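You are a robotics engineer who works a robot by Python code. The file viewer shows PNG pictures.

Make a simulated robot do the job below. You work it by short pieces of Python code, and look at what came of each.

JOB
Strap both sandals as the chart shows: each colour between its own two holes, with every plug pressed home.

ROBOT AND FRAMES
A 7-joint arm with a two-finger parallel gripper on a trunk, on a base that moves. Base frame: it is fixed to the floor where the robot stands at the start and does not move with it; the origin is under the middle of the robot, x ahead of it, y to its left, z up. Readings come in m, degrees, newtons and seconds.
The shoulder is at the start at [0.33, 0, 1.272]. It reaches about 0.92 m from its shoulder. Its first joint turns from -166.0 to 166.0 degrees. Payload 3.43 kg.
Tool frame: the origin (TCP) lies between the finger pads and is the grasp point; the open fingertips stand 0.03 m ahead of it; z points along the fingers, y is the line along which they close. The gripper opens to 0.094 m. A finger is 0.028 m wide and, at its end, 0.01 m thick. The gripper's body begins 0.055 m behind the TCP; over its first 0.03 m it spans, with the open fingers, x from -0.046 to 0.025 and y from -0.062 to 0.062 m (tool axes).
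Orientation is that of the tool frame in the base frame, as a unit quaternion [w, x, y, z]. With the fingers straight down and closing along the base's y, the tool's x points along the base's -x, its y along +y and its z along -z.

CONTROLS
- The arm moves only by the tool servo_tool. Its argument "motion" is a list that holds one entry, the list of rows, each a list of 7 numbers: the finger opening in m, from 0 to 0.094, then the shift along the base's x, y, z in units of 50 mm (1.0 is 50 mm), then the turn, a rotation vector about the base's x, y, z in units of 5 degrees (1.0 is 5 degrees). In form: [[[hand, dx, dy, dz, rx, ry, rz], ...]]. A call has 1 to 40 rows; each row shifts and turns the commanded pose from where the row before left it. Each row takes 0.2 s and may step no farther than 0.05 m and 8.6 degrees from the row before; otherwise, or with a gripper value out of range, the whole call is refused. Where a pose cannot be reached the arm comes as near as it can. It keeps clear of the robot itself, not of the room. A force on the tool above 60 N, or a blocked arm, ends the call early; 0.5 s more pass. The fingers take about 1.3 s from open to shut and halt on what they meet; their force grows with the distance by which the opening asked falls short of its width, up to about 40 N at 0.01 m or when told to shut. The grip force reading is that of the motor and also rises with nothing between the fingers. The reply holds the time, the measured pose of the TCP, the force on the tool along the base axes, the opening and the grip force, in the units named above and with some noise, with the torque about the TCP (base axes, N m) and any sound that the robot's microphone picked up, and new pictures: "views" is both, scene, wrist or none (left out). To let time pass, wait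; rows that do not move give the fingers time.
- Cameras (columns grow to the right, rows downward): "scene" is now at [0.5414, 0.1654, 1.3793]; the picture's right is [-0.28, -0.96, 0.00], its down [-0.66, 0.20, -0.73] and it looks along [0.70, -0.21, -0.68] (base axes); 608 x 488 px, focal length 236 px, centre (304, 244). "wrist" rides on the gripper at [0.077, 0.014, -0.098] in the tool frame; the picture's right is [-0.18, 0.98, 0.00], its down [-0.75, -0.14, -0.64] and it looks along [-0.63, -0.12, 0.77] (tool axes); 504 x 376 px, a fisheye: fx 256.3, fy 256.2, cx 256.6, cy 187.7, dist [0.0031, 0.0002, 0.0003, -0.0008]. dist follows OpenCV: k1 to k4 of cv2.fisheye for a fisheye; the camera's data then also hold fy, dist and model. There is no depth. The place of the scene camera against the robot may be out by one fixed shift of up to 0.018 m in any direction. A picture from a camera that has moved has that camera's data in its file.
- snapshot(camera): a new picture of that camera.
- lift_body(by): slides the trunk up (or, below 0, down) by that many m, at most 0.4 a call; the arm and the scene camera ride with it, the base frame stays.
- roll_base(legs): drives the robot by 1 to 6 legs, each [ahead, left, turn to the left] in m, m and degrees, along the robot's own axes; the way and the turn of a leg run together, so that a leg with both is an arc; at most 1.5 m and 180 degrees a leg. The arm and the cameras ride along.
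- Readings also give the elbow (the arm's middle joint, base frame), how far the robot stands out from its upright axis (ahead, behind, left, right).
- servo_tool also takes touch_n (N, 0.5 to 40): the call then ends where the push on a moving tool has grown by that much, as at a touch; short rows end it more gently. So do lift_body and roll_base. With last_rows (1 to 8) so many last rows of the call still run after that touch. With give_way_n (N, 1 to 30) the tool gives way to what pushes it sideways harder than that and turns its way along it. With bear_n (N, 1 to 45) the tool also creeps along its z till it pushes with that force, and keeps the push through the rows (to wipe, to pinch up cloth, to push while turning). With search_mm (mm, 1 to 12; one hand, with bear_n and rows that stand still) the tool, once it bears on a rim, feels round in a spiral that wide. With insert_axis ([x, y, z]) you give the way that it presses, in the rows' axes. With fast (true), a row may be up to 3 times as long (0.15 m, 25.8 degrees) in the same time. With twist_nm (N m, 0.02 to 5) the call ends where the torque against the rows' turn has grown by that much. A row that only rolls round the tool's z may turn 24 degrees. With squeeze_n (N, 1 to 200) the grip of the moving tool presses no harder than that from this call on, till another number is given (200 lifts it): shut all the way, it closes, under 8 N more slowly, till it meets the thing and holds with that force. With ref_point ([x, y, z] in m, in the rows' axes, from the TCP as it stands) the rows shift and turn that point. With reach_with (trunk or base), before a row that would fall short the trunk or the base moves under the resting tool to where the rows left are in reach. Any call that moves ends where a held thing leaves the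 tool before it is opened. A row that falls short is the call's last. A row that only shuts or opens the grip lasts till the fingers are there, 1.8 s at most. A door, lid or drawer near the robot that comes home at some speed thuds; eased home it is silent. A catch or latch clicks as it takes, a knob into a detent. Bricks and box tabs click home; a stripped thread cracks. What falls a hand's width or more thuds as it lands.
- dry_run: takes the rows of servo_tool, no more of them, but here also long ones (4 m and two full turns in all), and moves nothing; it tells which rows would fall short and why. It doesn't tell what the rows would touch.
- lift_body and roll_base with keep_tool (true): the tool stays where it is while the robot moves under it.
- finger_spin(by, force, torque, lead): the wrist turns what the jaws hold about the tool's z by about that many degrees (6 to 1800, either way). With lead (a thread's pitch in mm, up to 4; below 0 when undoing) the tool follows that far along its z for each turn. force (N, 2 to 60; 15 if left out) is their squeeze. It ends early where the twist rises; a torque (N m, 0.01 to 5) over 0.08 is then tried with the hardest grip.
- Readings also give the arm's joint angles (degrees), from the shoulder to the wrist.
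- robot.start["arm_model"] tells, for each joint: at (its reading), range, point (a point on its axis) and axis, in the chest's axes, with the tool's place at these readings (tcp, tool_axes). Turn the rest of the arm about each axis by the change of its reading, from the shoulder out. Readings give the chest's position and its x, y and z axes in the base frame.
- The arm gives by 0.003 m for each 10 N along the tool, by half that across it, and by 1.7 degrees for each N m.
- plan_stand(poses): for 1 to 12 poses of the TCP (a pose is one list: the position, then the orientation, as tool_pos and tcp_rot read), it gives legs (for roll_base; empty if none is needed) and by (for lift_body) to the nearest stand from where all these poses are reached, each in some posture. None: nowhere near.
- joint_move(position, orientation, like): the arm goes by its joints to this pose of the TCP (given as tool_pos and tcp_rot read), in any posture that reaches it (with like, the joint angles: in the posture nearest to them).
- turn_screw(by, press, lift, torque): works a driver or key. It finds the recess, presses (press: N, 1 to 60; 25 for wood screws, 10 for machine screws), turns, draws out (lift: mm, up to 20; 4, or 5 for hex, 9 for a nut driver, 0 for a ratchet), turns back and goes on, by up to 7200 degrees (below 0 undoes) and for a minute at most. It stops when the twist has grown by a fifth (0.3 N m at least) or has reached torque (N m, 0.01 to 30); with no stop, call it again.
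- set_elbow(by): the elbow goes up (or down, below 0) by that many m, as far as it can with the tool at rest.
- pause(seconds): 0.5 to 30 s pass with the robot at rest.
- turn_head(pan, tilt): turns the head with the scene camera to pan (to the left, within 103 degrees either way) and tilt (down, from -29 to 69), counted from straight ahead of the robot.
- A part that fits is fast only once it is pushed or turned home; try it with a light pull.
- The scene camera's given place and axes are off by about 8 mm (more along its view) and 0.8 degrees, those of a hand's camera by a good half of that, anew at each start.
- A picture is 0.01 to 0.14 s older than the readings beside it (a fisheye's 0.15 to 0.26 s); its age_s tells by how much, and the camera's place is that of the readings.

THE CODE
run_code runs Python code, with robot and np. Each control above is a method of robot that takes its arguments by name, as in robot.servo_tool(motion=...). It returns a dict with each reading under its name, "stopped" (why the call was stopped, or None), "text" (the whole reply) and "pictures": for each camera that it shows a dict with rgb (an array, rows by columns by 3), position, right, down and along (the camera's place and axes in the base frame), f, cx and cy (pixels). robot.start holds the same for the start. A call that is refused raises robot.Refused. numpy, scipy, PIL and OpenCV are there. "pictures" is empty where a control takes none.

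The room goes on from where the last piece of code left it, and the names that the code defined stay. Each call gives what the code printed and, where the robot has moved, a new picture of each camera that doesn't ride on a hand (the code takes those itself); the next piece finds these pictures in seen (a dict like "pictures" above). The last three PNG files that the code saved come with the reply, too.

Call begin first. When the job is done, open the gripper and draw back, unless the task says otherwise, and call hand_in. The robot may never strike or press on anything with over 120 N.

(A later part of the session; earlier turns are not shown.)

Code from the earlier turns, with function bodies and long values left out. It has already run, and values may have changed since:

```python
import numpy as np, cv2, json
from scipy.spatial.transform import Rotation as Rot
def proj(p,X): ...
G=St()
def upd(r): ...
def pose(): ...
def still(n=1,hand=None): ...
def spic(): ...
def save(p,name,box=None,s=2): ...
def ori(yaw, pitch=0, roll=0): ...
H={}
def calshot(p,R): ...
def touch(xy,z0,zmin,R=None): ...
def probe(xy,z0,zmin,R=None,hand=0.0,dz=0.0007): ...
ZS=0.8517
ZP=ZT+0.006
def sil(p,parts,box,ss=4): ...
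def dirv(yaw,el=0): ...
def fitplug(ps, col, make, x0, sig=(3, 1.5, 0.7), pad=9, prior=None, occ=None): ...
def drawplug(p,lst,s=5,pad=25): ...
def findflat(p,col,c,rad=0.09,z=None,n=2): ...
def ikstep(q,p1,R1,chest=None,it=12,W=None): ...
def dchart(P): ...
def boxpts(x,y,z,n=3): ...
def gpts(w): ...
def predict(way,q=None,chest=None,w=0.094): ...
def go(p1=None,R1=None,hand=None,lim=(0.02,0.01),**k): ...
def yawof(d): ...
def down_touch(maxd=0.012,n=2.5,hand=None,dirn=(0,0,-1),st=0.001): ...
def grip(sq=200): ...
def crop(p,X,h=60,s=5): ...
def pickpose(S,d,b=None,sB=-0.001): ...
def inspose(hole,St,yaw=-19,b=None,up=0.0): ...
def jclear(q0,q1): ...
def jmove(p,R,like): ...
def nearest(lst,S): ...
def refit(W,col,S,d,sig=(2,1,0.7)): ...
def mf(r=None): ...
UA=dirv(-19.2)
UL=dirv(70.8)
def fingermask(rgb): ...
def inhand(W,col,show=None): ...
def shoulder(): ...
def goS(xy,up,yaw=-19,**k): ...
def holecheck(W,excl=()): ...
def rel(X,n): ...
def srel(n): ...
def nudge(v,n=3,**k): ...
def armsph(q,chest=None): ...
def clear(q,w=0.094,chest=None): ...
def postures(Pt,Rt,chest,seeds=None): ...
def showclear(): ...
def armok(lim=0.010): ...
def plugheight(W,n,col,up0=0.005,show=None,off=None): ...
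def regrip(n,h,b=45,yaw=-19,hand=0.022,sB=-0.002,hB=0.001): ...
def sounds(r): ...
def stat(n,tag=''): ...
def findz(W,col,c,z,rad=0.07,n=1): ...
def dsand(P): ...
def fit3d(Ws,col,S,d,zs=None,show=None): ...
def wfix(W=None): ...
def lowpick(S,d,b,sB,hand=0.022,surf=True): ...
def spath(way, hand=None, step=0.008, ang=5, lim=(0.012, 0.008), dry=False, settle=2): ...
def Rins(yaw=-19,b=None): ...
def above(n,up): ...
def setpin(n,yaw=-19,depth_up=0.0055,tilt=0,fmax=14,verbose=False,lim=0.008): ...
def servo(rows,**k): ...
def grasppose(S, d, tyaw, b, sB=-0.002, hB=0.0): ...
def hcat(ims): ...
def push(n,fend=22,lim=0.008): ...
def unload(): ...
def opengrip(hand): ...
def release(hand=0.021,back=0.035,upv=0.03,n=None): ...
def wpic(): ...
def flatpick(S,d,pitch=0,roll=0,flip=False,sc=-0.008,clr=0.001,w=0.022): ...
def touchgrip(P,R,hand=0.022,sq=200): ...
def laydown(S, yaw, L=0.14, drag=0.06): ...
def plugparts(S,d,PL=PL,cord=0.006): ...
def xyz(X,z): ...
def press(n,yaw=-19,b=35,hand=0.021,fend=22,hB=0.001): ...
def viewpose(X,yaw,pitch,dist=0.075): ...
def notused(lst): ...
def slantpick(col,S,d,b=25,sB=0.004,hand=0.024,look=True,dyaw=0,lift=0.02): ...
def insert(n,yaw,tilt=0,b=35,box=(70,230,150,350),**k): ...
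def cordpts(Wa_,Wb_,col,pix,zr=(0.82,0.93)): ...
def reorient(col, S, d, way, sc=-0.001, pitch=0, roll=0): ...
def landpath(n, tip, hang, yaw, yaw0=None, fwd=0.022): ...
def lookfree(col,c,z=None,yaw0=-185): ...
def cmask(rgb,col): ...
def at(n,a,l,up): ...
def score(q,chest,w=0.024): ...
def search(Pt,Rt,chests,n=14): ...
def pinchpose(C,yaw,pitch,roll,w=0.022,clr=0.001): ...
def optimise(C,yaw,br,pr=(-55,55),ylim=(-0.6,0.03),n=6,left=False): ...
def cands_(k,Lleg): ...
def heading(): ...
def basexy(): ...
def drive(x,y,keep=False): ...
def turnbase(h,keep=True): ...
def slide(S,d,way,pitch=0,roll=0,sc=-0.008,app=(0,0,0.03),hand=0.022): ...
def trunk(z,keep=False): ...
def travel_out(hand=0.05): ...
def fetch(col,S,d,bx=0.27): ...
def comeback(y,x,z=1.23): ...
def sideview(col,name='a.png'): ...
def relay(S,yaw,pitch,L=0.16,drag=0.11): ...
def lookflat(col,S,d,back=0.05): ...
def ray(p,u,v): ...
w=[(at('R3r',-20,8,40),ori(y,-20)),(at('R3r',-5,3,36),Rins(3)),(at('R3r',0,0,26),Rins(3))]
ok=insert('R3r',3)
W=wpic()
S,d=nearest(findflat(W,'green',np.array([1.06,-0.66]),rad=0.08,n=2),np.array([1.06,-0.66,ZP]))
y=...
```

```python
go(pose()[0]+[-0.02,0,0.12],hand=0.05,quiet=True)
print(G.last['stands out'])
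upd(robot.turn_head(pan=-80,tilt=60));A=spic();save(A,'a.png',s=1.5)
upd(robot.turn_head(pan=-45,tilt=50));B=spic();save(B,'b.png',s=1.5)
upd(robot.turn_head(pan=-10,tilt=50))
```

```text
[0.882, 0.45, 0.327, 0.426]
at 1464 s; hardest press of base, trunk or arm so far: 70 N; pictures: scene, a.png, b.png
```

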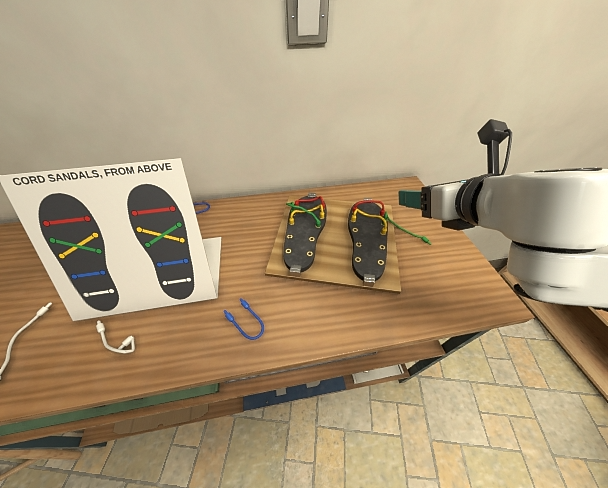

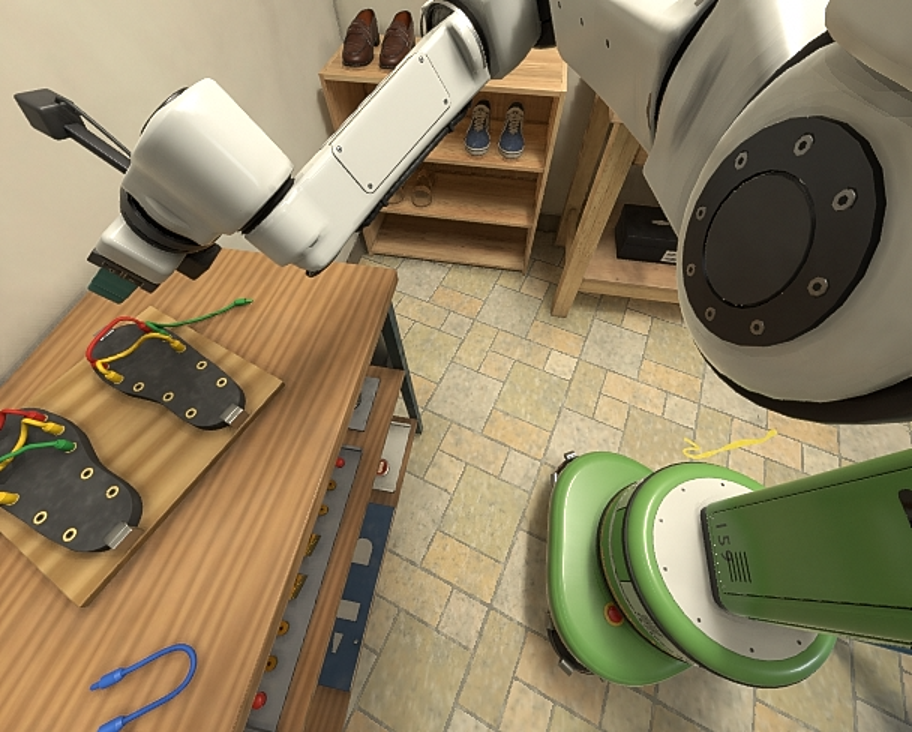

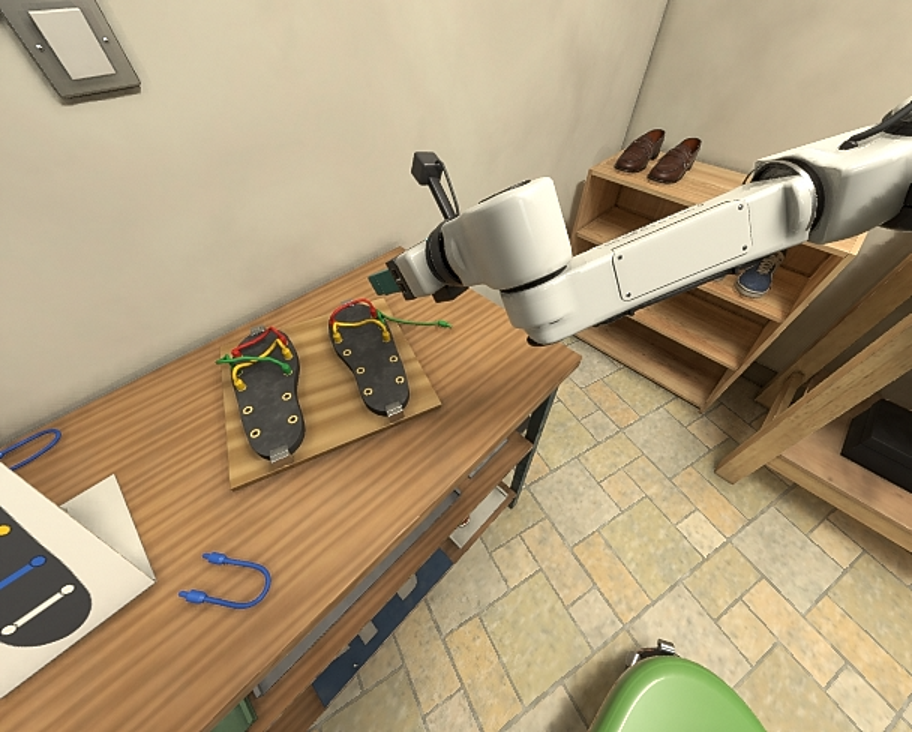

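```python
save(A,'a.png',box=(420,250,560,350),s=7)
for u,v in [(458,303),(517,288),(375,210),(378,305)]:
    o,r=ray(A,u,v);print((u,v),o+r*(-o[2]/r[2]))
for ch in [(0.52,-0.46,1.23),(0.62,-0.46,1.23),(0.70,-0.46,1.23),(0.70,-0.52,1.23),(0.62,-0.55,1.23)]:
    pass
print(G.last['chest position'],G.last['joint angles'])
```

```text
(458, 303) [-0.1342 -0.8613  0.    ]
(517, 288) [-0.4815 -1.0096  0.    ]
(375, 210) [ 0.3349 -1.4416  0.    ]
(378, 305) [ 0.304  -0.7741  0.    ]
[0.5189, -0.4615, 1.2216] [76.1, 90.3, -113.9, 132.7, 14.5, -52.3, -94.7]
at 1464 s; hardest press of base, trunk or arm so far: 70 N; pictures: a.png
```

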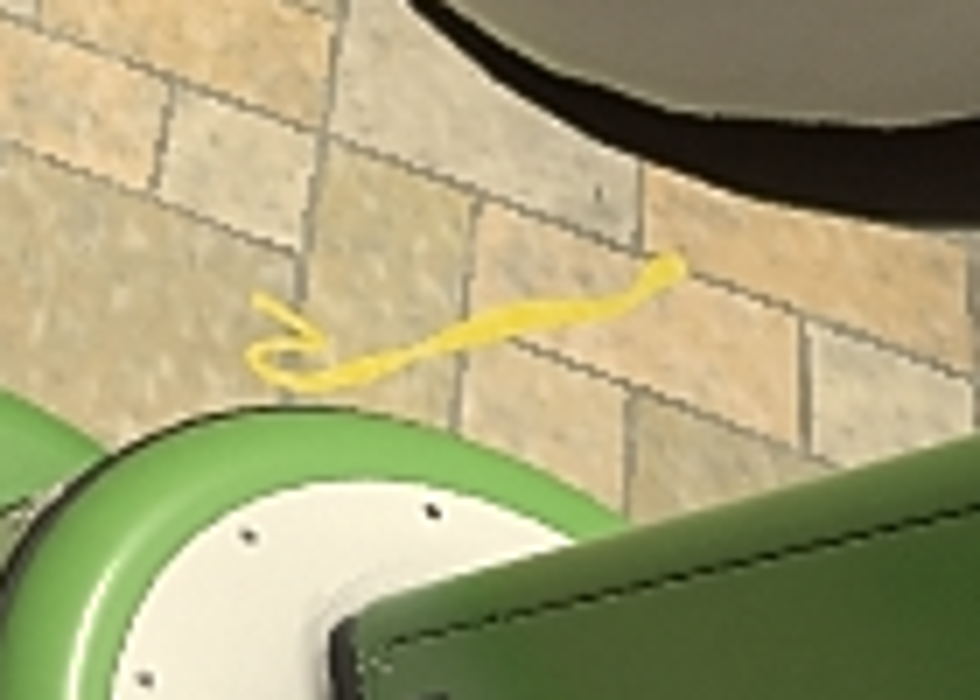

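```python
Sg,dg_=S.copy(),d.copy()
for ch in [(0.52,-0.46,1.22),(0.62,-0.46,1.22),(0.56,-0.63,1.22),(0.62,-0.66,1.22),(0.62,-0.66,1.3),(0.68,-0.66,1.3)]:
  for y in (-157,-170,-180):
    P,R=pickpose(Sg,dirv(y),25,0.004);q,e,m=predict([(P+[-0.05,0,0.12],ori(-190,-40)),(P+[0,0,0.08],ori(y,-10)),(P,R)],chest=np.array(ch));print(ch,y,q,e,m['aw'],m['at'])
```

```text
(0.52, -0.46, 1.22) -157 [  35.   92. -128.   68.  106.  -78. -172.] 0.0492 0.195 0.087
(0.52, -0.46, 1.22) -170 [  35.   84. -113.   54.  101.  -90. -170.] 0.03 0.174 0.097
(0.52, -0.46, 1.22) -180 [  31.   74.  -89.   36.   82. -102. -172.] 0.02 0.164 0.112
(0.62, -0.46, 1.22) -157 [  44.   96. -129.   84.  107.  -77. -172.] 0.0002 0.151 0.089
(0.62, -0.46, 1.22) -170 [  41.   98. -134.   78.  118.  -74. -167.] 0.0002 0.145 0.097
(0.62, -0.46, 1.22) -180 [  43.   96. -130.   75.  119.  -77. -160.] 0.0001 0.144 0.104
(0.56, -0.63, 1.22) -157 [  26.   90. -120.   72.  108.  -85. -161.] 0.0 0.15 0.089
(0.56, -0.63, 1.22) -170 [  28.   87. -116.   70.  109.  -87. -152.] 0.0001 0.143 0.097
(0.56, -0.63, 1.22) -180 [  30.   85. -112.   68.  109.  -88. -145.] 0.0001 0.142 0.104
(0.62, -0.66, 1.22) -157 [  31.   91. -119.   91.  106.  -82. -149.] 0.0 0.148 0.089
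(0.62, -0.66, 1.22) -170 [  34.   88. -114.   89.  106.  -84. -139.] 0.0 0.142 0.097
(0.62, -0.66, 1.22) -180 [  37.   85. -110.   89.  105.  -86. -131.] 0.0 0.141 0.104
(0.62, -0.66, 1.3) -157 [  27.   84. -125.   82.  103.  -76. -151.] 0.0 0.149 0.089
(0.62, -0.66, 1.3) -170 [  31.   81. -119.   81.  102.  -80. -143.] 0.0 0.142 0.097
(0.62, -0.66, 1.3) -180 [  34.   77. -114.   80.  100.  -82. -135.] 0.0 0.141 0.104
(0.68, -0.66, 1.3) -157 [  33.   86. -127.   98.   98.  -73. -142.] 0.0 0.148 0.089
(0.68, -0.66, 1.3) -170 [  38.   82. -121.   97.   97.  -77. -133.] 0.0 0.141 0.097
(0.68, -0.66, 1.3) -180 [  42.   78. -116.   96.   95.  -80. -126.] 0.0 0.14 0.104
at 1464 s; hardest press of base, trunk or arm so far: 70 N; pictures: none, as the robot has not moved
```

```python
go([1.12,-0.62,1.0],ori(-185,-40),hand=0.05,quiet=True)
drive(0.27,-0.46,keep=True);turnbase(-30);upd(robot.turn_head(pan=15,tilt=50));print(G.last['chest position']);showclear()
S,d=lookflat('green',Sg,dg_);save(hcat(G.lims),'a.png',s=1.5);showclear()
```

```text
base [ 0.2698 -0.4598] -0.2 None
base [ 0.2709 -0.4599] -30.2 None
[0.5563, -0.6257, 1.2145]
{'aw': 0.302, 'ac': 0.444, 'at': 0.212, 'gw': 0.236, 'gc': 0.429} [21.4, 94.4, -110.1, 124.0, 39.9, -67.8, -86.2] elbow [0.8141, -0.8942, 1.2336]
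green [ 1.0852 -0.6783  0.8263] yaw -158.6 sc 0.71 e 0.039
green [ 1.0992 -0.6709  0.8263] yaw 31.4 sc 0.45 e 0.132
lookflat [ 1.085  -0.6781  0.8263] yaw -158.2 el -3.7 e 0.071
{'aw': 0.158, 'ac': 0.41, 'at': 0.122, 'gw': 0.14, 'gc': 0.467} [-1.4, 92.3, -118.5, 76.1, 108.3, -83.7, -159.4] elbow [0.8964, -0.7762, 1.2253]
at 1478 s; hardest press of base, trunk or arm so far: 70 N; pictures: scene, a.png
```

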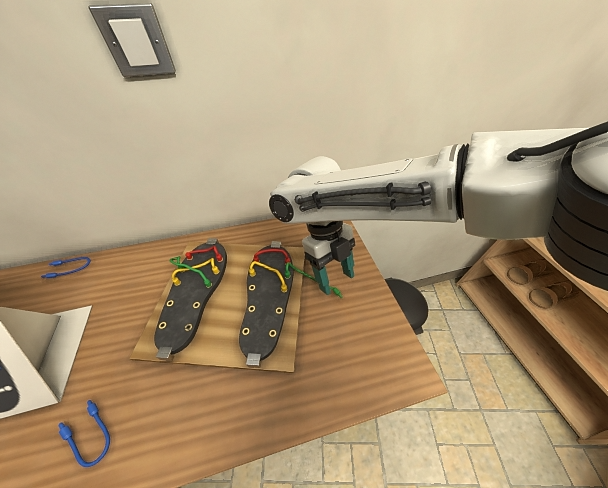

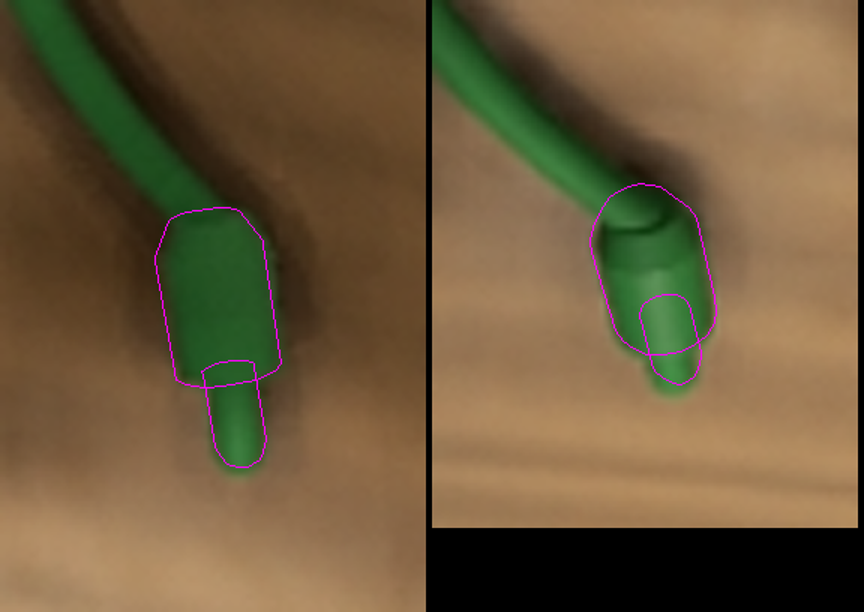

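```python
d=dirv(yawof(d)-1.5)
slantpick('green',S,d,b=25,look=False);showclear()
save(wpic(),'b.png',box=(60,0,440,280),s=2.5)
```

```text
refit [-1.7363  1.0907  1.0611] e 0.138
touch: err mm [0.2373 0.0527 0.1065] along -0.2 [-1.94 -0.81  4.33]
grip w 0.0108 along -1.7 [0.05 0.39 4.48]
St [-9.7813 -1.3    33.4171] b 25.1
{'aw': 0.146, 'ac': 0.401, 'at': 0.106, 'gw': 0.134, 'gc': 0.463} [-4.0, 89.0, -118.1, 70.3, 108.2, -86.9, -160.5] elbow [0.9022, -0.7593, 1.2105]
at 1492 s; hardest press of base, trunk or arm so far: 70 N; pictures: scene, a.png, b.png
```

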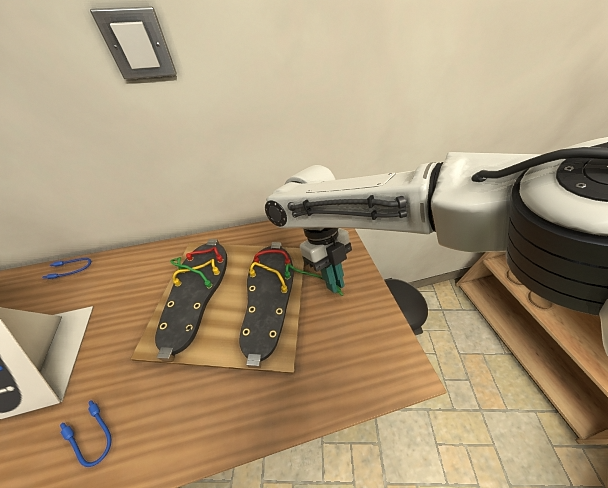

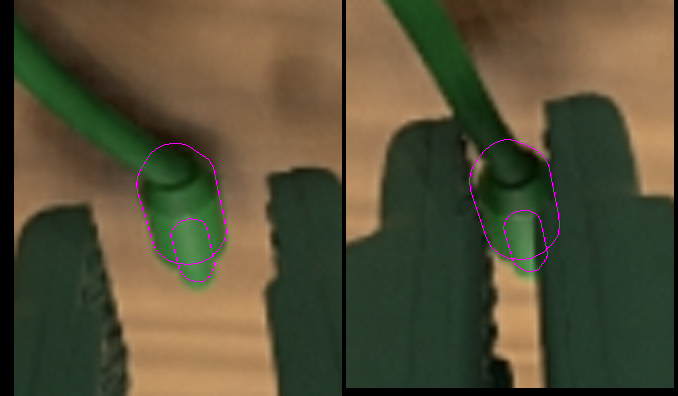

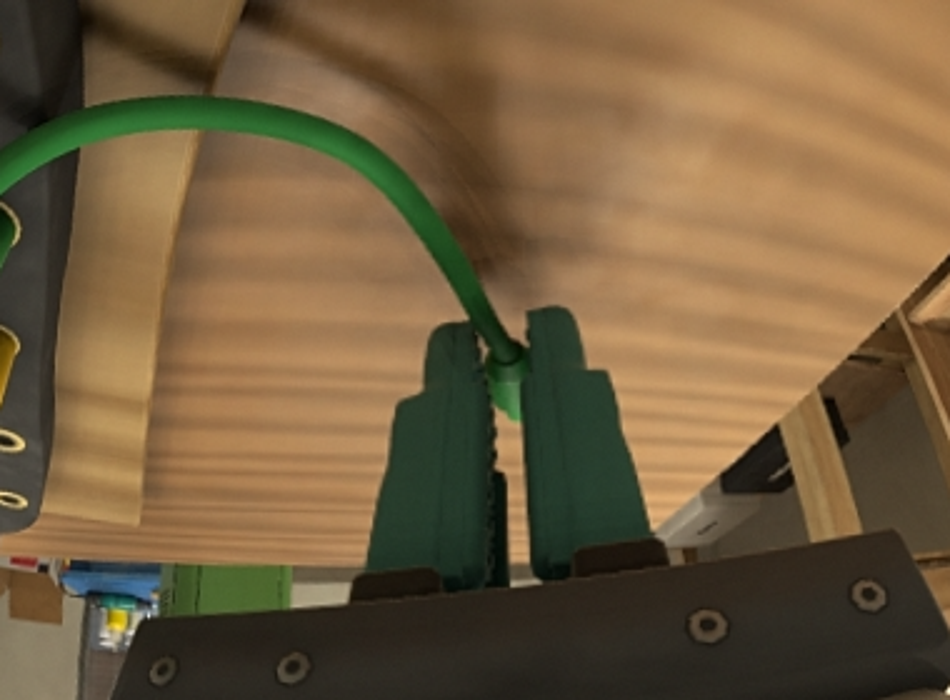

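```python
w1=[(at('R2r',-25,-95,40),ori(-163,25)),(at('R2r',-15,-60,88),ori(-172,20)),(at('R2r',-3,-25,112),ori(-185,12)),(at('R2r',-3,5,116),ori(-195,10))]
w2=[(at('R2r',-18,45,95),ori(-208,-30)),(at('R3l',0,0,52),Rins(-35)),(at('R3l',0,0,26),Rins(-35))]
print(srel('R2r'));print(spath(w1,dry=True));print(spath(w1+w2,dry=True))
for w in w1:
    spath([w],step=0.006,settle=3);print(srel('R2r'),mf(),G.last.get('heard'))
Sx=spic();save(crop(Sx,above('R2r',0.05),45,8),'a.png',s=1);save(wpic(),'b.png',s=2)
```

```text
[ -26.6886 -119.3429   -8.1706]
(array([  -6.,  102., -111.,   75.,  116.,  -78., -120.]), np.float64(0.0002), {'aw': 0.131, 'ac': 0.365, 'at': 0.109, 'gw': 0.111, 'gc': 0.379})
(array([ -32.,   97., -147.,  102.,   47.,  -91.,  -21.]), np.float64(0.0002), {'aw': 0.131, 'ac': 0.199, 'at': 0.067, 'gw': 0.111, 'gc': 0.232})
[-24.848  -97.0483  40.738 ] [-0.09  0.15  0.11] None
[-12.76   -57.5531  87.9318] [ 0.35 -0.11 -0.12] None
[ -2.7107 -25.8707 113.3806] [ 0.67 -0.16 -0.2 ] None
[ -3.9341   5.7997 113.1151] [-0.08  0.16 -0.23] None
at 1502 s; hardest press of base, trunk or arm so far: 70 N; pictures: scene, a.png, b.png
```

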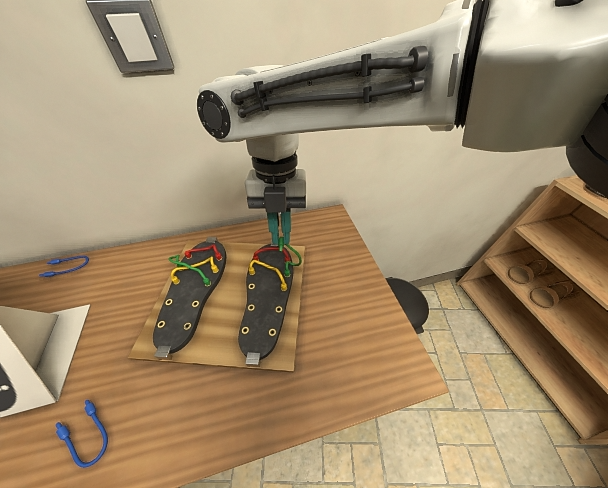

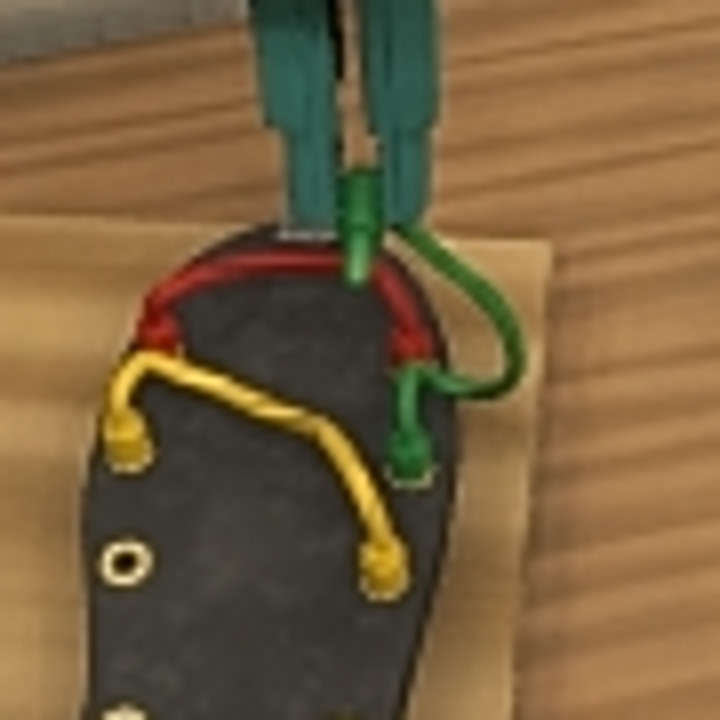

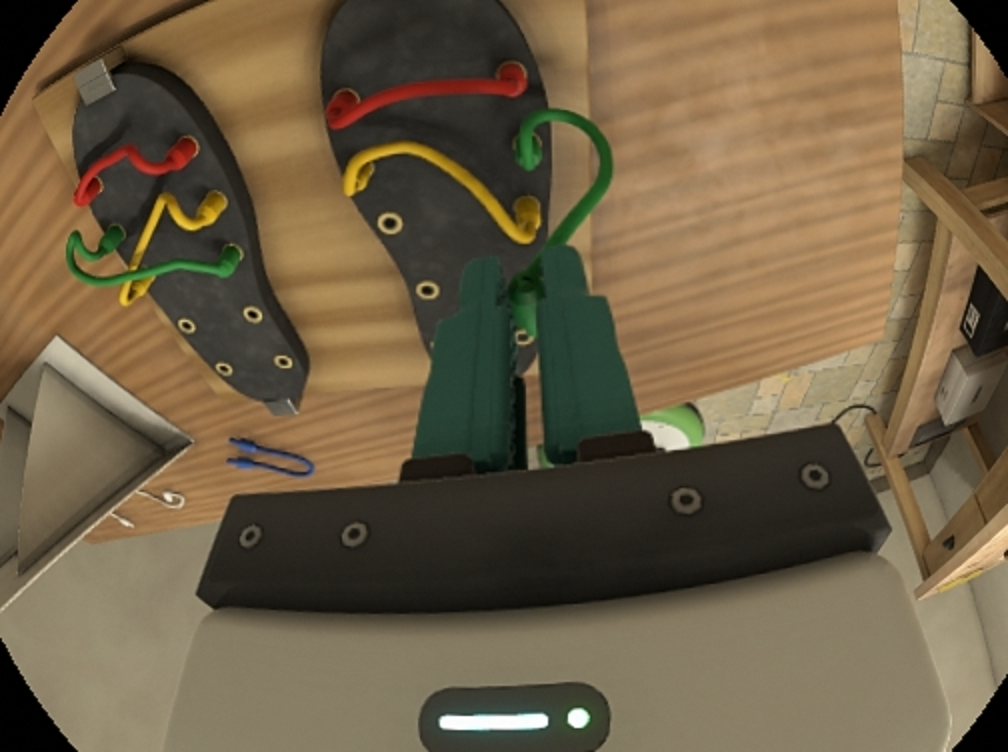

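```python
def gentle(way,fmax=1.0,step=0.003):
    for S1,R1 in way:
        S0=shoulder();R0=pose()[1];rv=(R1*R0.inv()).as_rotvec();n=max(1,int(np.ceil(np.linalg.norm(S1-S0)/step)))
        for t in np.linspace(0,1,n+1)[1:]:
            spath([(S0+(S1-S0)*t,Rot.from_rotvec(rv*t)*R0)],settle=3);F=mf()
            if np.linalg.norm(F)>fmax: print('pull',F,'at',t);return False
    return True
spath([(at('R2r',0,30,110),ori(-205,5))],step=0.006)
print(gentle([(at('R2r',0,60,103),ori(-215,0)),(at('R2r',0,88,80),ori(-225,-5))],1.2,0.004),srel('R2r'),mf());showclear()
Sx=spic();save(crop(Sx,above('R2r',0.05),45,8),'a.png',s=1);save(wpic(),'b.png',s=2)
```

```text
True [ 0.3989 87.2828 80.2972] [ 0.19 -0.27  0.03]
{'aw': 0.165, 'ac': 0.275, 'at': 0.195, 'gw': 0.142, 'gc': 0.298} [-16.2, 104.3, -120.6, 79.7, 106.4, -64.8, -76.5] elbow [0.9172, -0.6827, 1.2994]
at 1520 s; hardest press of base, trunk or arm so far: 70 N; pictures: scene, a.png, b.png
```

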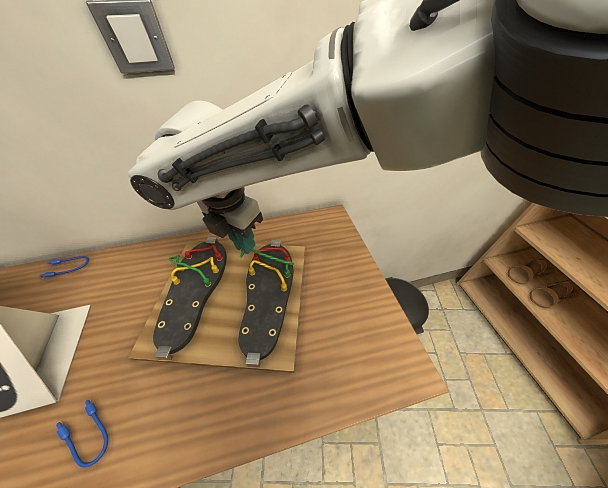

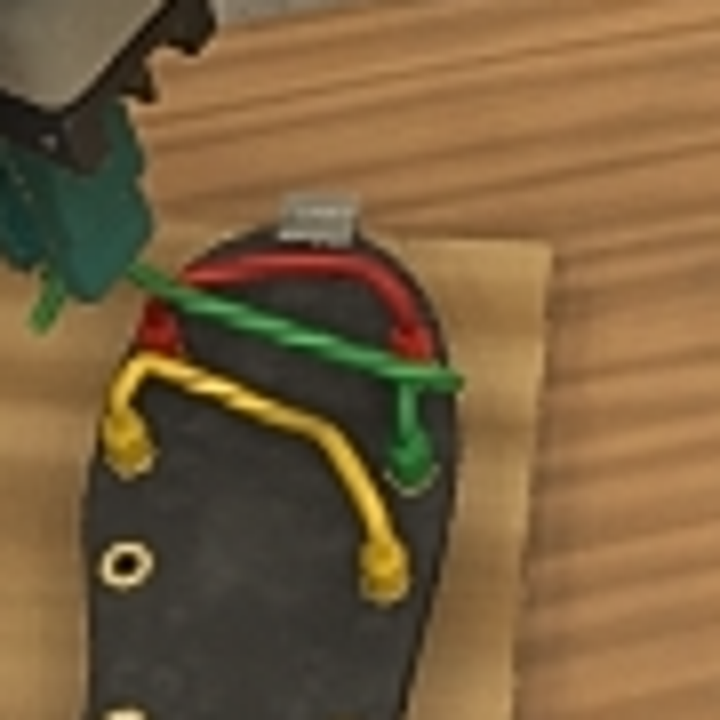

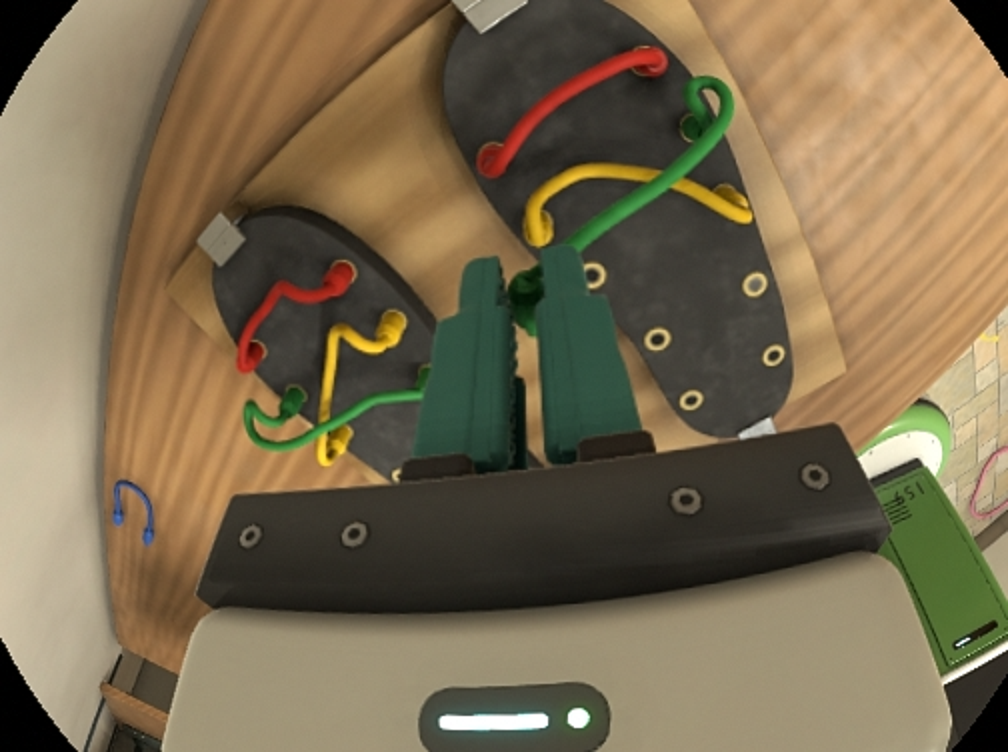

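```python
print(gentle([(at('R2r',8,104,88),ori(-228,-5))],0.9,0.002),srel('R2r'),mf());showclear()
Sx=spic();save(crop(Sx,above('R2r',0.05),45,8),'a.png',s=1);save(wpic(),'b.png',box=(150,0,450,220),s=3)
```

```text
True [  9.3146 103.329   86.7822] [ 0.1  -0.43 -0.64]
{'aw': 0.152, 'ac': 0.259, 'at': 0.201, 'gw': 0.132, 'gc': 0.286} [-19.3, 104.0, -120.7, 74.4, 108.3, -66.7, -75.0] elbow [0.9194, -0.663, 1.2933]
at 1529 s; hardest press of base, trunk or arm so far: 70 N; pictures: scene, a.png, b.png
```

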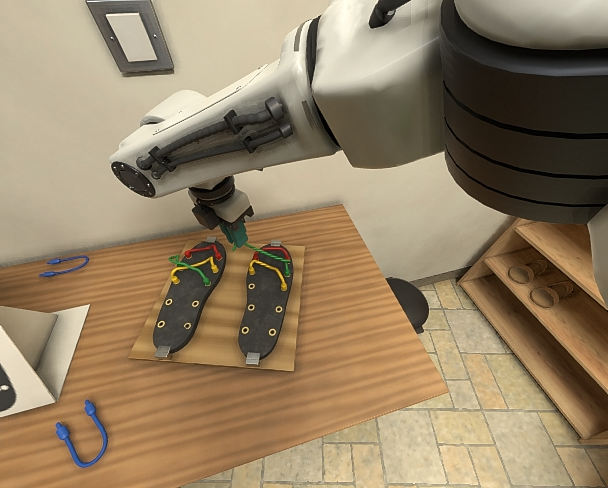

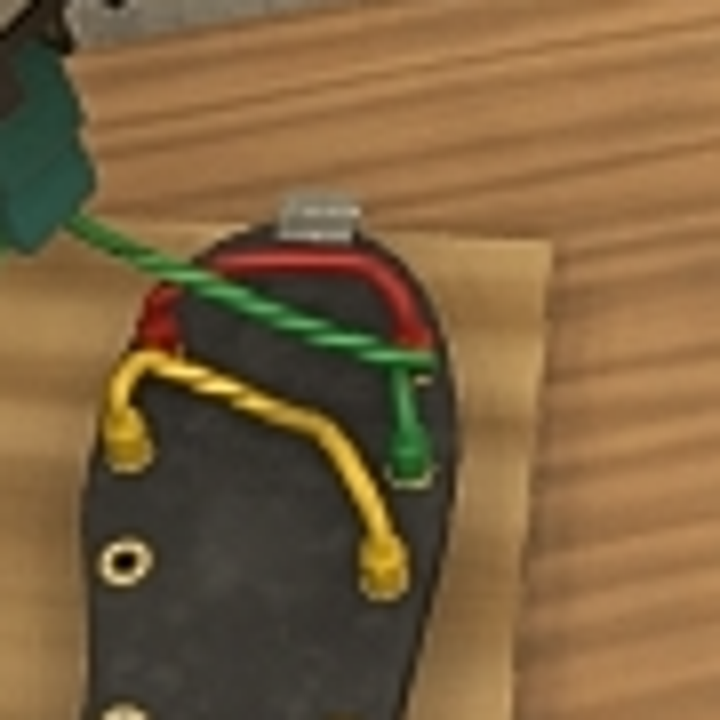

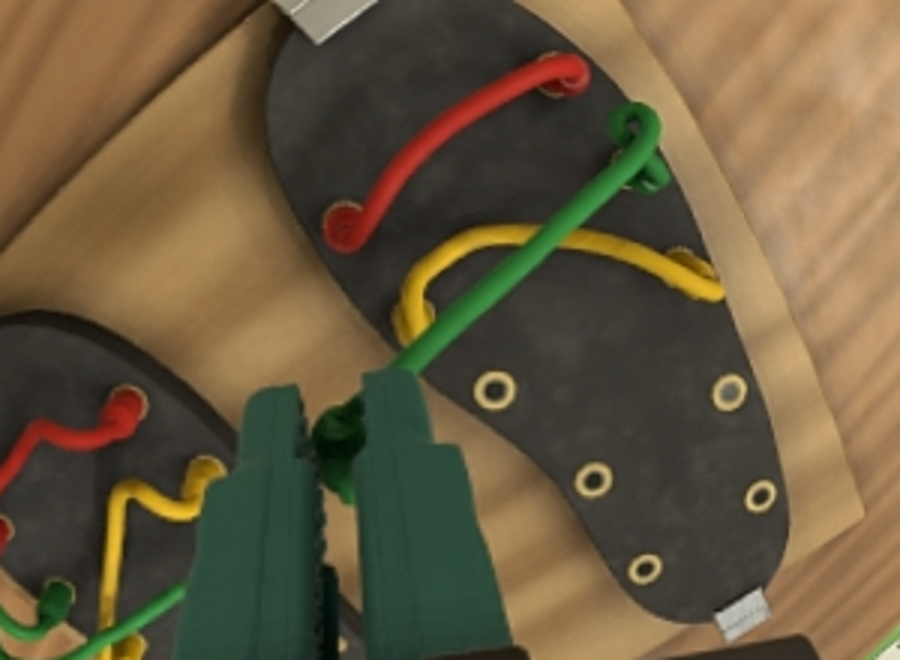

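```python
spath([(at('R2r',-10,85,80),ori(-232,-5))],step=0.005)
drive(0.22,-0.46,keep=True);turnbase(-8);upd(robot.turn_head(pan=-5,tilt=50));print(srel('R2r'))
w2=[(at('R3l',5,5,65),ori(-232,-35)),(at('R3l',0,0,45),Rins(-50)),(at('R3l',0,0,26),Rins(-50))]
print(spath(w2,dry=True));spath(w2,step=0.005);stat('R3l');showclear()
save(wpic(),'b.png',box=(130,20,450,260),s=3)
```

```text
base [ 0.2179 -0.4606] -30.2 None
base [ 0.2194 -0.4611] -8.1 None
[-10.2576  81.221   80.9438]
(array([  -0.,   97., -146.,  102.,   52.,  -93.,  -20.]), np.float64(0.0001), {'aw': 0.193, 'ac': 0.149, 'at': 0.067, 'gw': 0.173, 'gc': 0.215})
 S [ 0.5  0.3 25. ] F [-0.01  0.18 -0.36] w 0.0107   
{'aw': 0.297, 'ac': 0.148, 'at': 0.067, 'gw': 0.237, 'gc': 0.216} [5.2, 92.6, -138.9, 101.1, 45.7, -98.5, -25.3] elbow [0.9125, -0.5684, 1.2113]
at 1543 s; hardest press of base, trunk or arm so far: 70 N; pictures: scene, b.png
```

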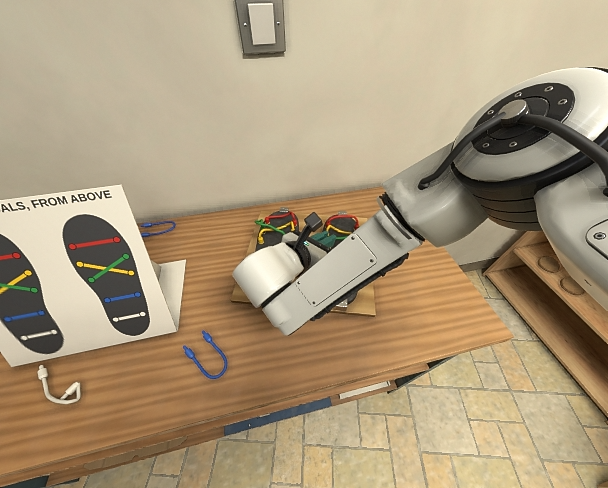

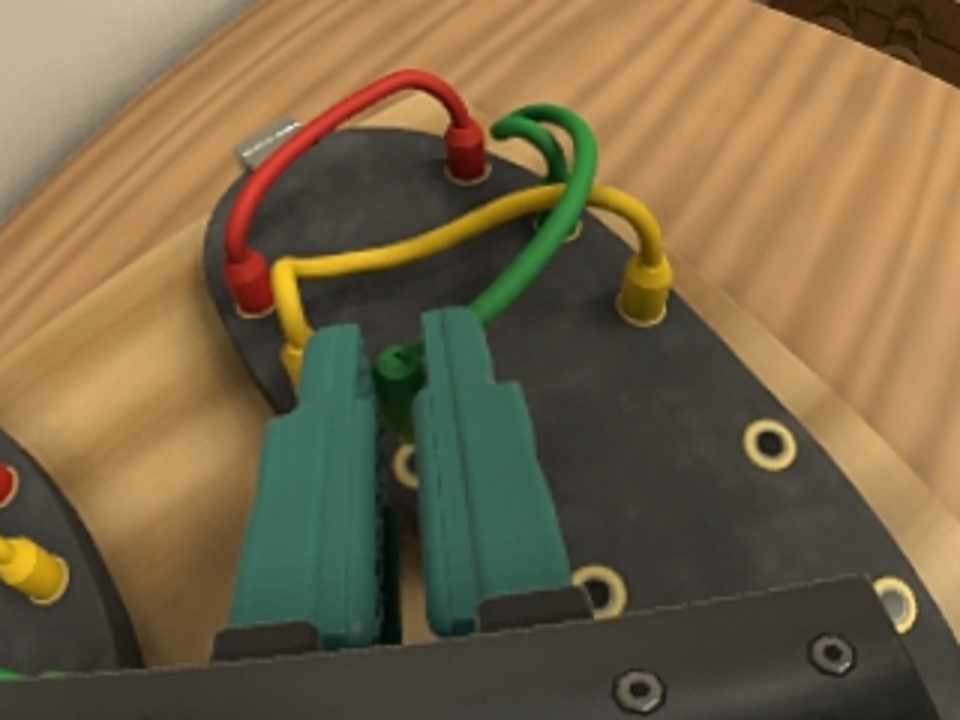

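```python
ok=insert('R3l',-50);print(ok)
W=wpic();save(W,'b.png',box=(130,40,500,300),s=2.5)
```

```text
rings 3 [ 0.1406 -0.5193  0.    ] [0.1125 0.0436 0.    ]
15.5/0 12.7/0 11.4/2 11.0/3 9.0/3 8.8/4 8.3/7 8.0/8 8.1/10 7.9/10 6.0/12 4.2/9
set S [ 1.2 -0.3  4.2] F [0.56 0.05 8.94] w 0.0107   
{'aw': 0.298, 'ac': 0.143, 'at': 0.045, 'gw': 0.238, 'gc': 0.216} [5.0, 89.3, -139.2, 98.4, 43.3, -99.2, -25.3] elbow [0.9108, -0.5682, 1.1908]
2.3/5 SNAP 2.3/8 2.6/9 1.9/12 1.8/14 1.8/18 1.7/22
pressed S [-0.5  0.   1.7] F [-3.08  0.09 22.17] w 0.0104   
snap True
opened S [-0.2  0.1  1.4] F [-0.02 -0.14  0.08] w 0.0207   
True
at 1577 s; hardest press of base, trunk or arm so far: 70 N; pictures: scene, a.png, b.png
```

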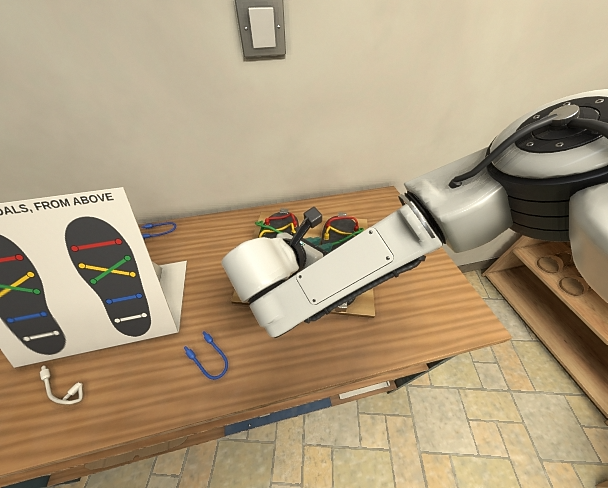

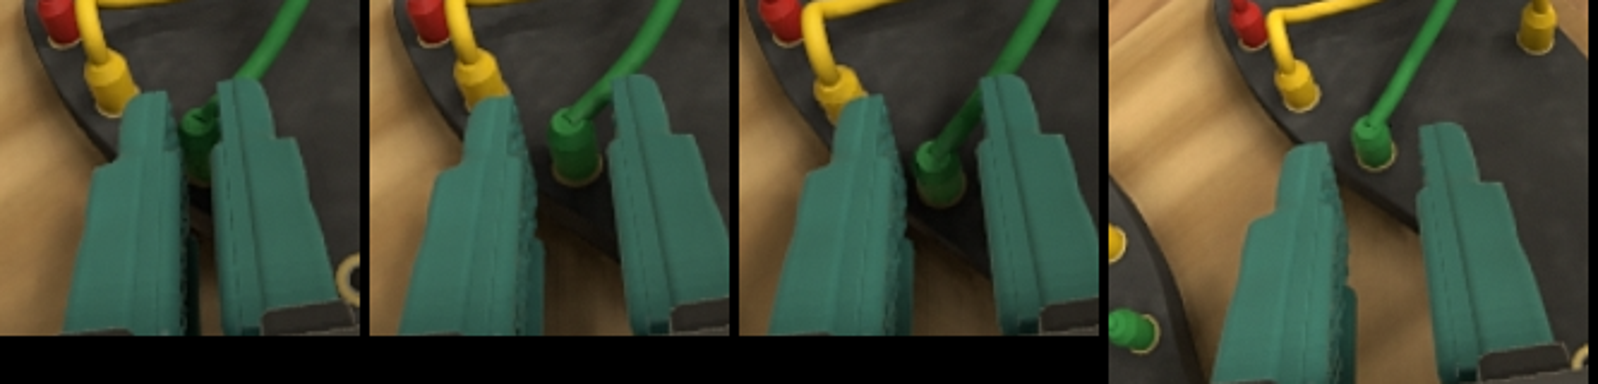

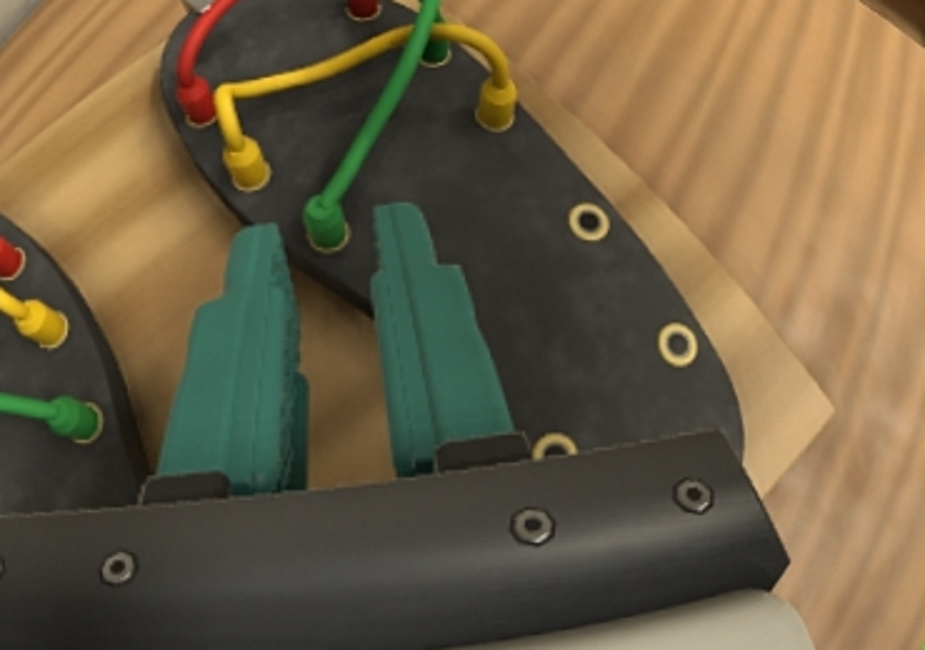

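```python
go(pose()[0]+[-0.02,0.01,0.10],hand=0.05,quiet=True)
go([1.03,-0.33,1.02],ori(-230,-30),quiet=True)
drive(0.15,-0.42,keep=True);turnbase(0);upd(robot.turn_head(pan=-10,tilt=50))
S=np.array([0.9914,-0.183,ZP]);d=dirv(34)
print(predict([(np.array([0.99,-0.22,1.0]),ori(-280,-10)),(S+0.022*d+[0,0,0.062],ori(-326,-8)),pickpose(S,d,25,0.004)],w=0.06))
go([0.99,-0.22,1.0],ori(-280,-10),quiet=True)
S,d=lookflat('blue',S,d);save(hcat(G.lims),'a.png',s=1.5);showclear()
```

```text
base [ 0.1509 -0.4178] -8.1 None
base [ 0.1502 -0.4185] 0.3 None
(array([  30.,   76., -115.,  113.,   43.,  -61.,   65.]), np.float64(0.0001), {'aw': 0.297, 'ac': 0.036, 'at': 0.107, 'gw': 0.317, 'gc': 0.015})
blue [ 0.9911 -0.1833  0.8263] yaw 34.4 sc 0.86 e 0.011
blue [ 0.9769 -0.193   0.8263] yaw -145.2 sc 0.62 e 0.074
lookflat [ 0.9914 -0.1838  0.8263] yaw 35.0 el -6.4 e 0.087
{'aw': 0.414, 'ac': 0.124, 'at': 0.142, 'gw': 0.375, 'gc': 0.048} [29.4, 77.6, -110.2, 114.8, 49.8, -65.9, 62.2] elbow [0.8113, -0.5633, 1.14]
at 1591 s; hardest press of base, trunk or arm so far: 70 N; pictures: scene, a.png
```

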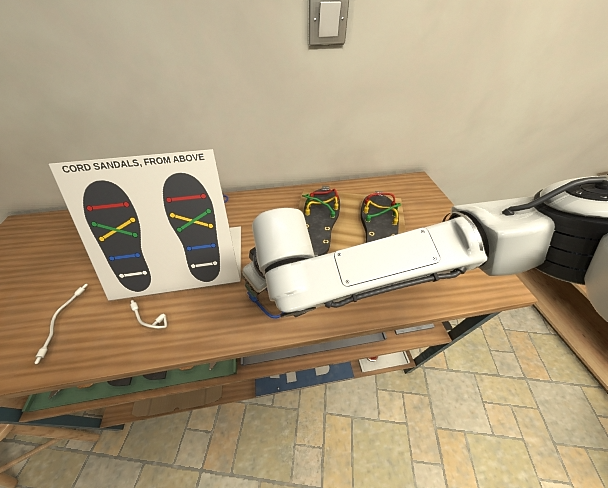

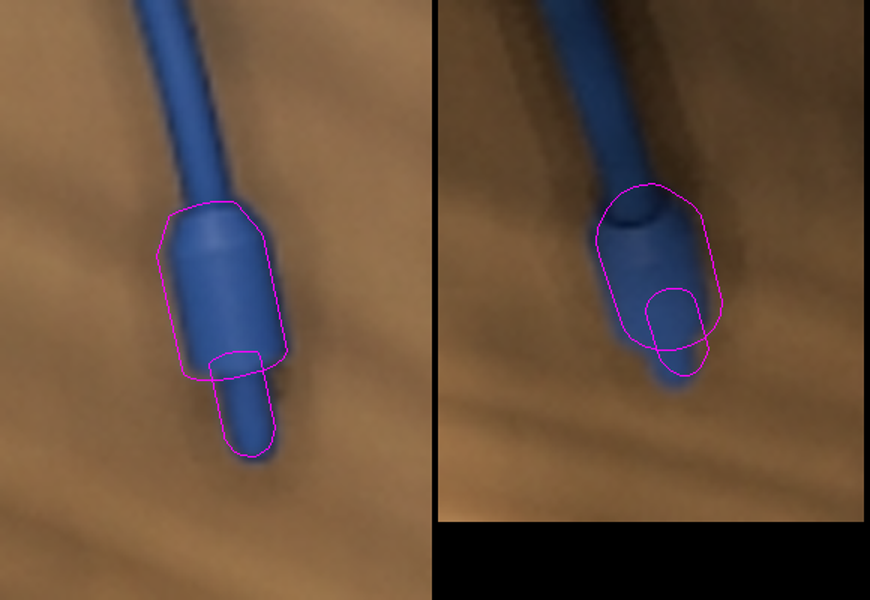

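```python
d=dirv(34.6)
slantpick('blue',S,d,b=25,look=False);showclear();ims=G.ims
s=shoulder()
w=[(s+[-0.015,-0.02,0.08],ori(-325,25)),(np.array([0.98,-0.25,1.02]),ori(-300,15)),(np.array([1.02,-0.33,1.03]),ori(-200,5))]
print(spath(w,dry=True));spath(w,step=0.012);servo(still(4))
A=spic();save(hcat(ims+[crop(A,shoulder()-[0,0,0.07],50,4)]),'a.png',s=1);showclear()
```

```text
refit [ 0.0431  0.3231 -0.1238] e 0.035
touch: err mm [-0.2062 -0.2056  0.032 ] along -0.3 [ 1.43 -0.69  5.1 ]
grip w 0.0102 along -1.3 [-1.75  1.3   5.85]
St [-9.4003 -1.3    32.9758] b 25.5
{'aw': 0.417, 'ac': 0.122, 'at': 0.125, 'gw': 0.387, 'gc': 0.043} [31.0, 74.8, -112.4, 114.1, 43.5, -63.3, 62.4] elbow [0.8016, -0.5678, 1.1242]
(array([ 34.,  96., -90.,  97., 101., -90., -97.]), np.float64(0.0001), {'aw': 0.284, 'ac': 0.128, 'at': 0.133, 'gw': 0.252, 'gc': 0.048})
{'aw': 0.284, 'ac': 0.205, 'at': 0.288, 'gw': 0.252, 'gc': 0.178} [33.9, 95.8, -90.0, 97.0, 100.6, -89.7, -96.6] elbow [0.8087, -0.5902, 1.2709]
at 1613 s; hardest press of base, trunk or arm so far: 70 N; pictures: scene, a.png
```

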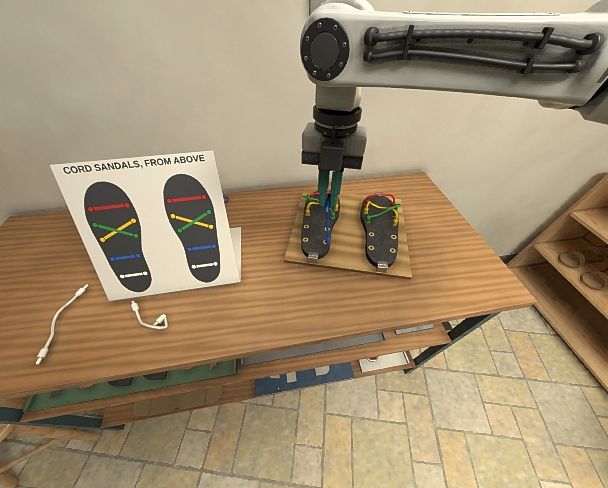

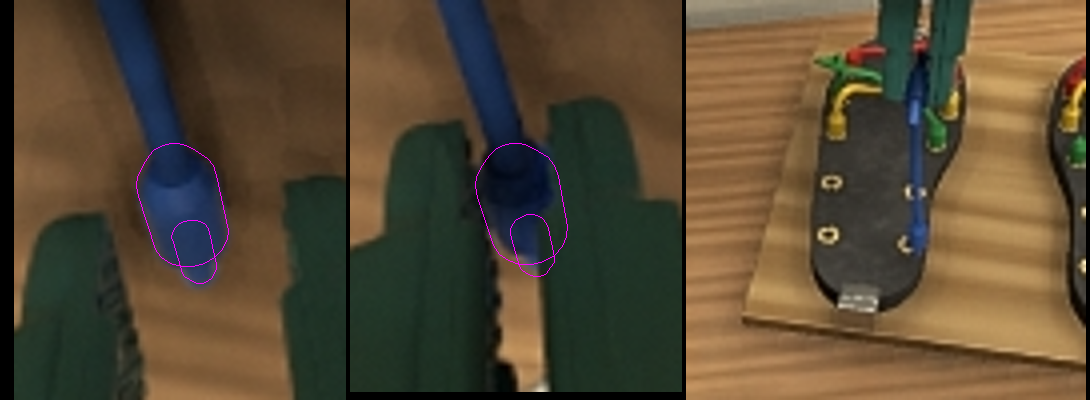

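```python
def rel(n,X): return np.array([(X-H[n])@UA,(X-H[n])@UL,X[2]-ZS])*1000
def onplane(p,u,v,z):
    o,r=ray(p,u,v);return o+r*((z-o[2])/r[2])
print('clip',rel('L4r',onplane(A,312.5,255,ZS)),'L5l seen',rel('L4r',onplane(A,*(np.array([ (827-686)/4,235/4])+proj(A,shoulder()-[0,0,0.07])-50),ZS)),rel('L4r',H['L5l']),rel('L4r',H['L4l']),rel('L4r',H['L3l']),rel('L4r',H['L3r']))
w=[(at('L4r',-105,8,145),Rins(4))];print(spath(w,dry=True));spath(w,step=0.01);servo(still(4));showclear()
A=spic();save(crop(A,shoulder()-[0,0,0.07],50,7),'a.png',s=1);save(wpic(),'b.png',box=(130,40,400,260),s=3)
```

```text
clip [-96.3752  16.483    0.    ] L5l seen [-51.1269  41.1909   0.    ] [-48.1636  52.4962   0.1639] [-0.1129 58.5209  0.1639] [49.9296 63.1875  0.1639] [ 50.1181 -10.0634   0.1639]
(array([  47.,   86., -123.,  130.,   -3.,  -77.,  -72.]), np.float64(0.0), {'aw': 0.302, 'ac': 0.209, 'at': 0.192, 'gw': 0.263, 'gc': 0.18})
{'aw': 0.452, 'ac': 0.249, 'at': 0.191, 'gw': 0.354, 'gc': 0.184} [46.8, 85.0, -122.7, 129.7, -3.7, -77.4, -72.8] elbow [0.7562, -0.6631, 1.1847]
at 1618 s; hardest press of base, trunk or arm so far: 70 N; pictures: scene, a.png, b.png
```

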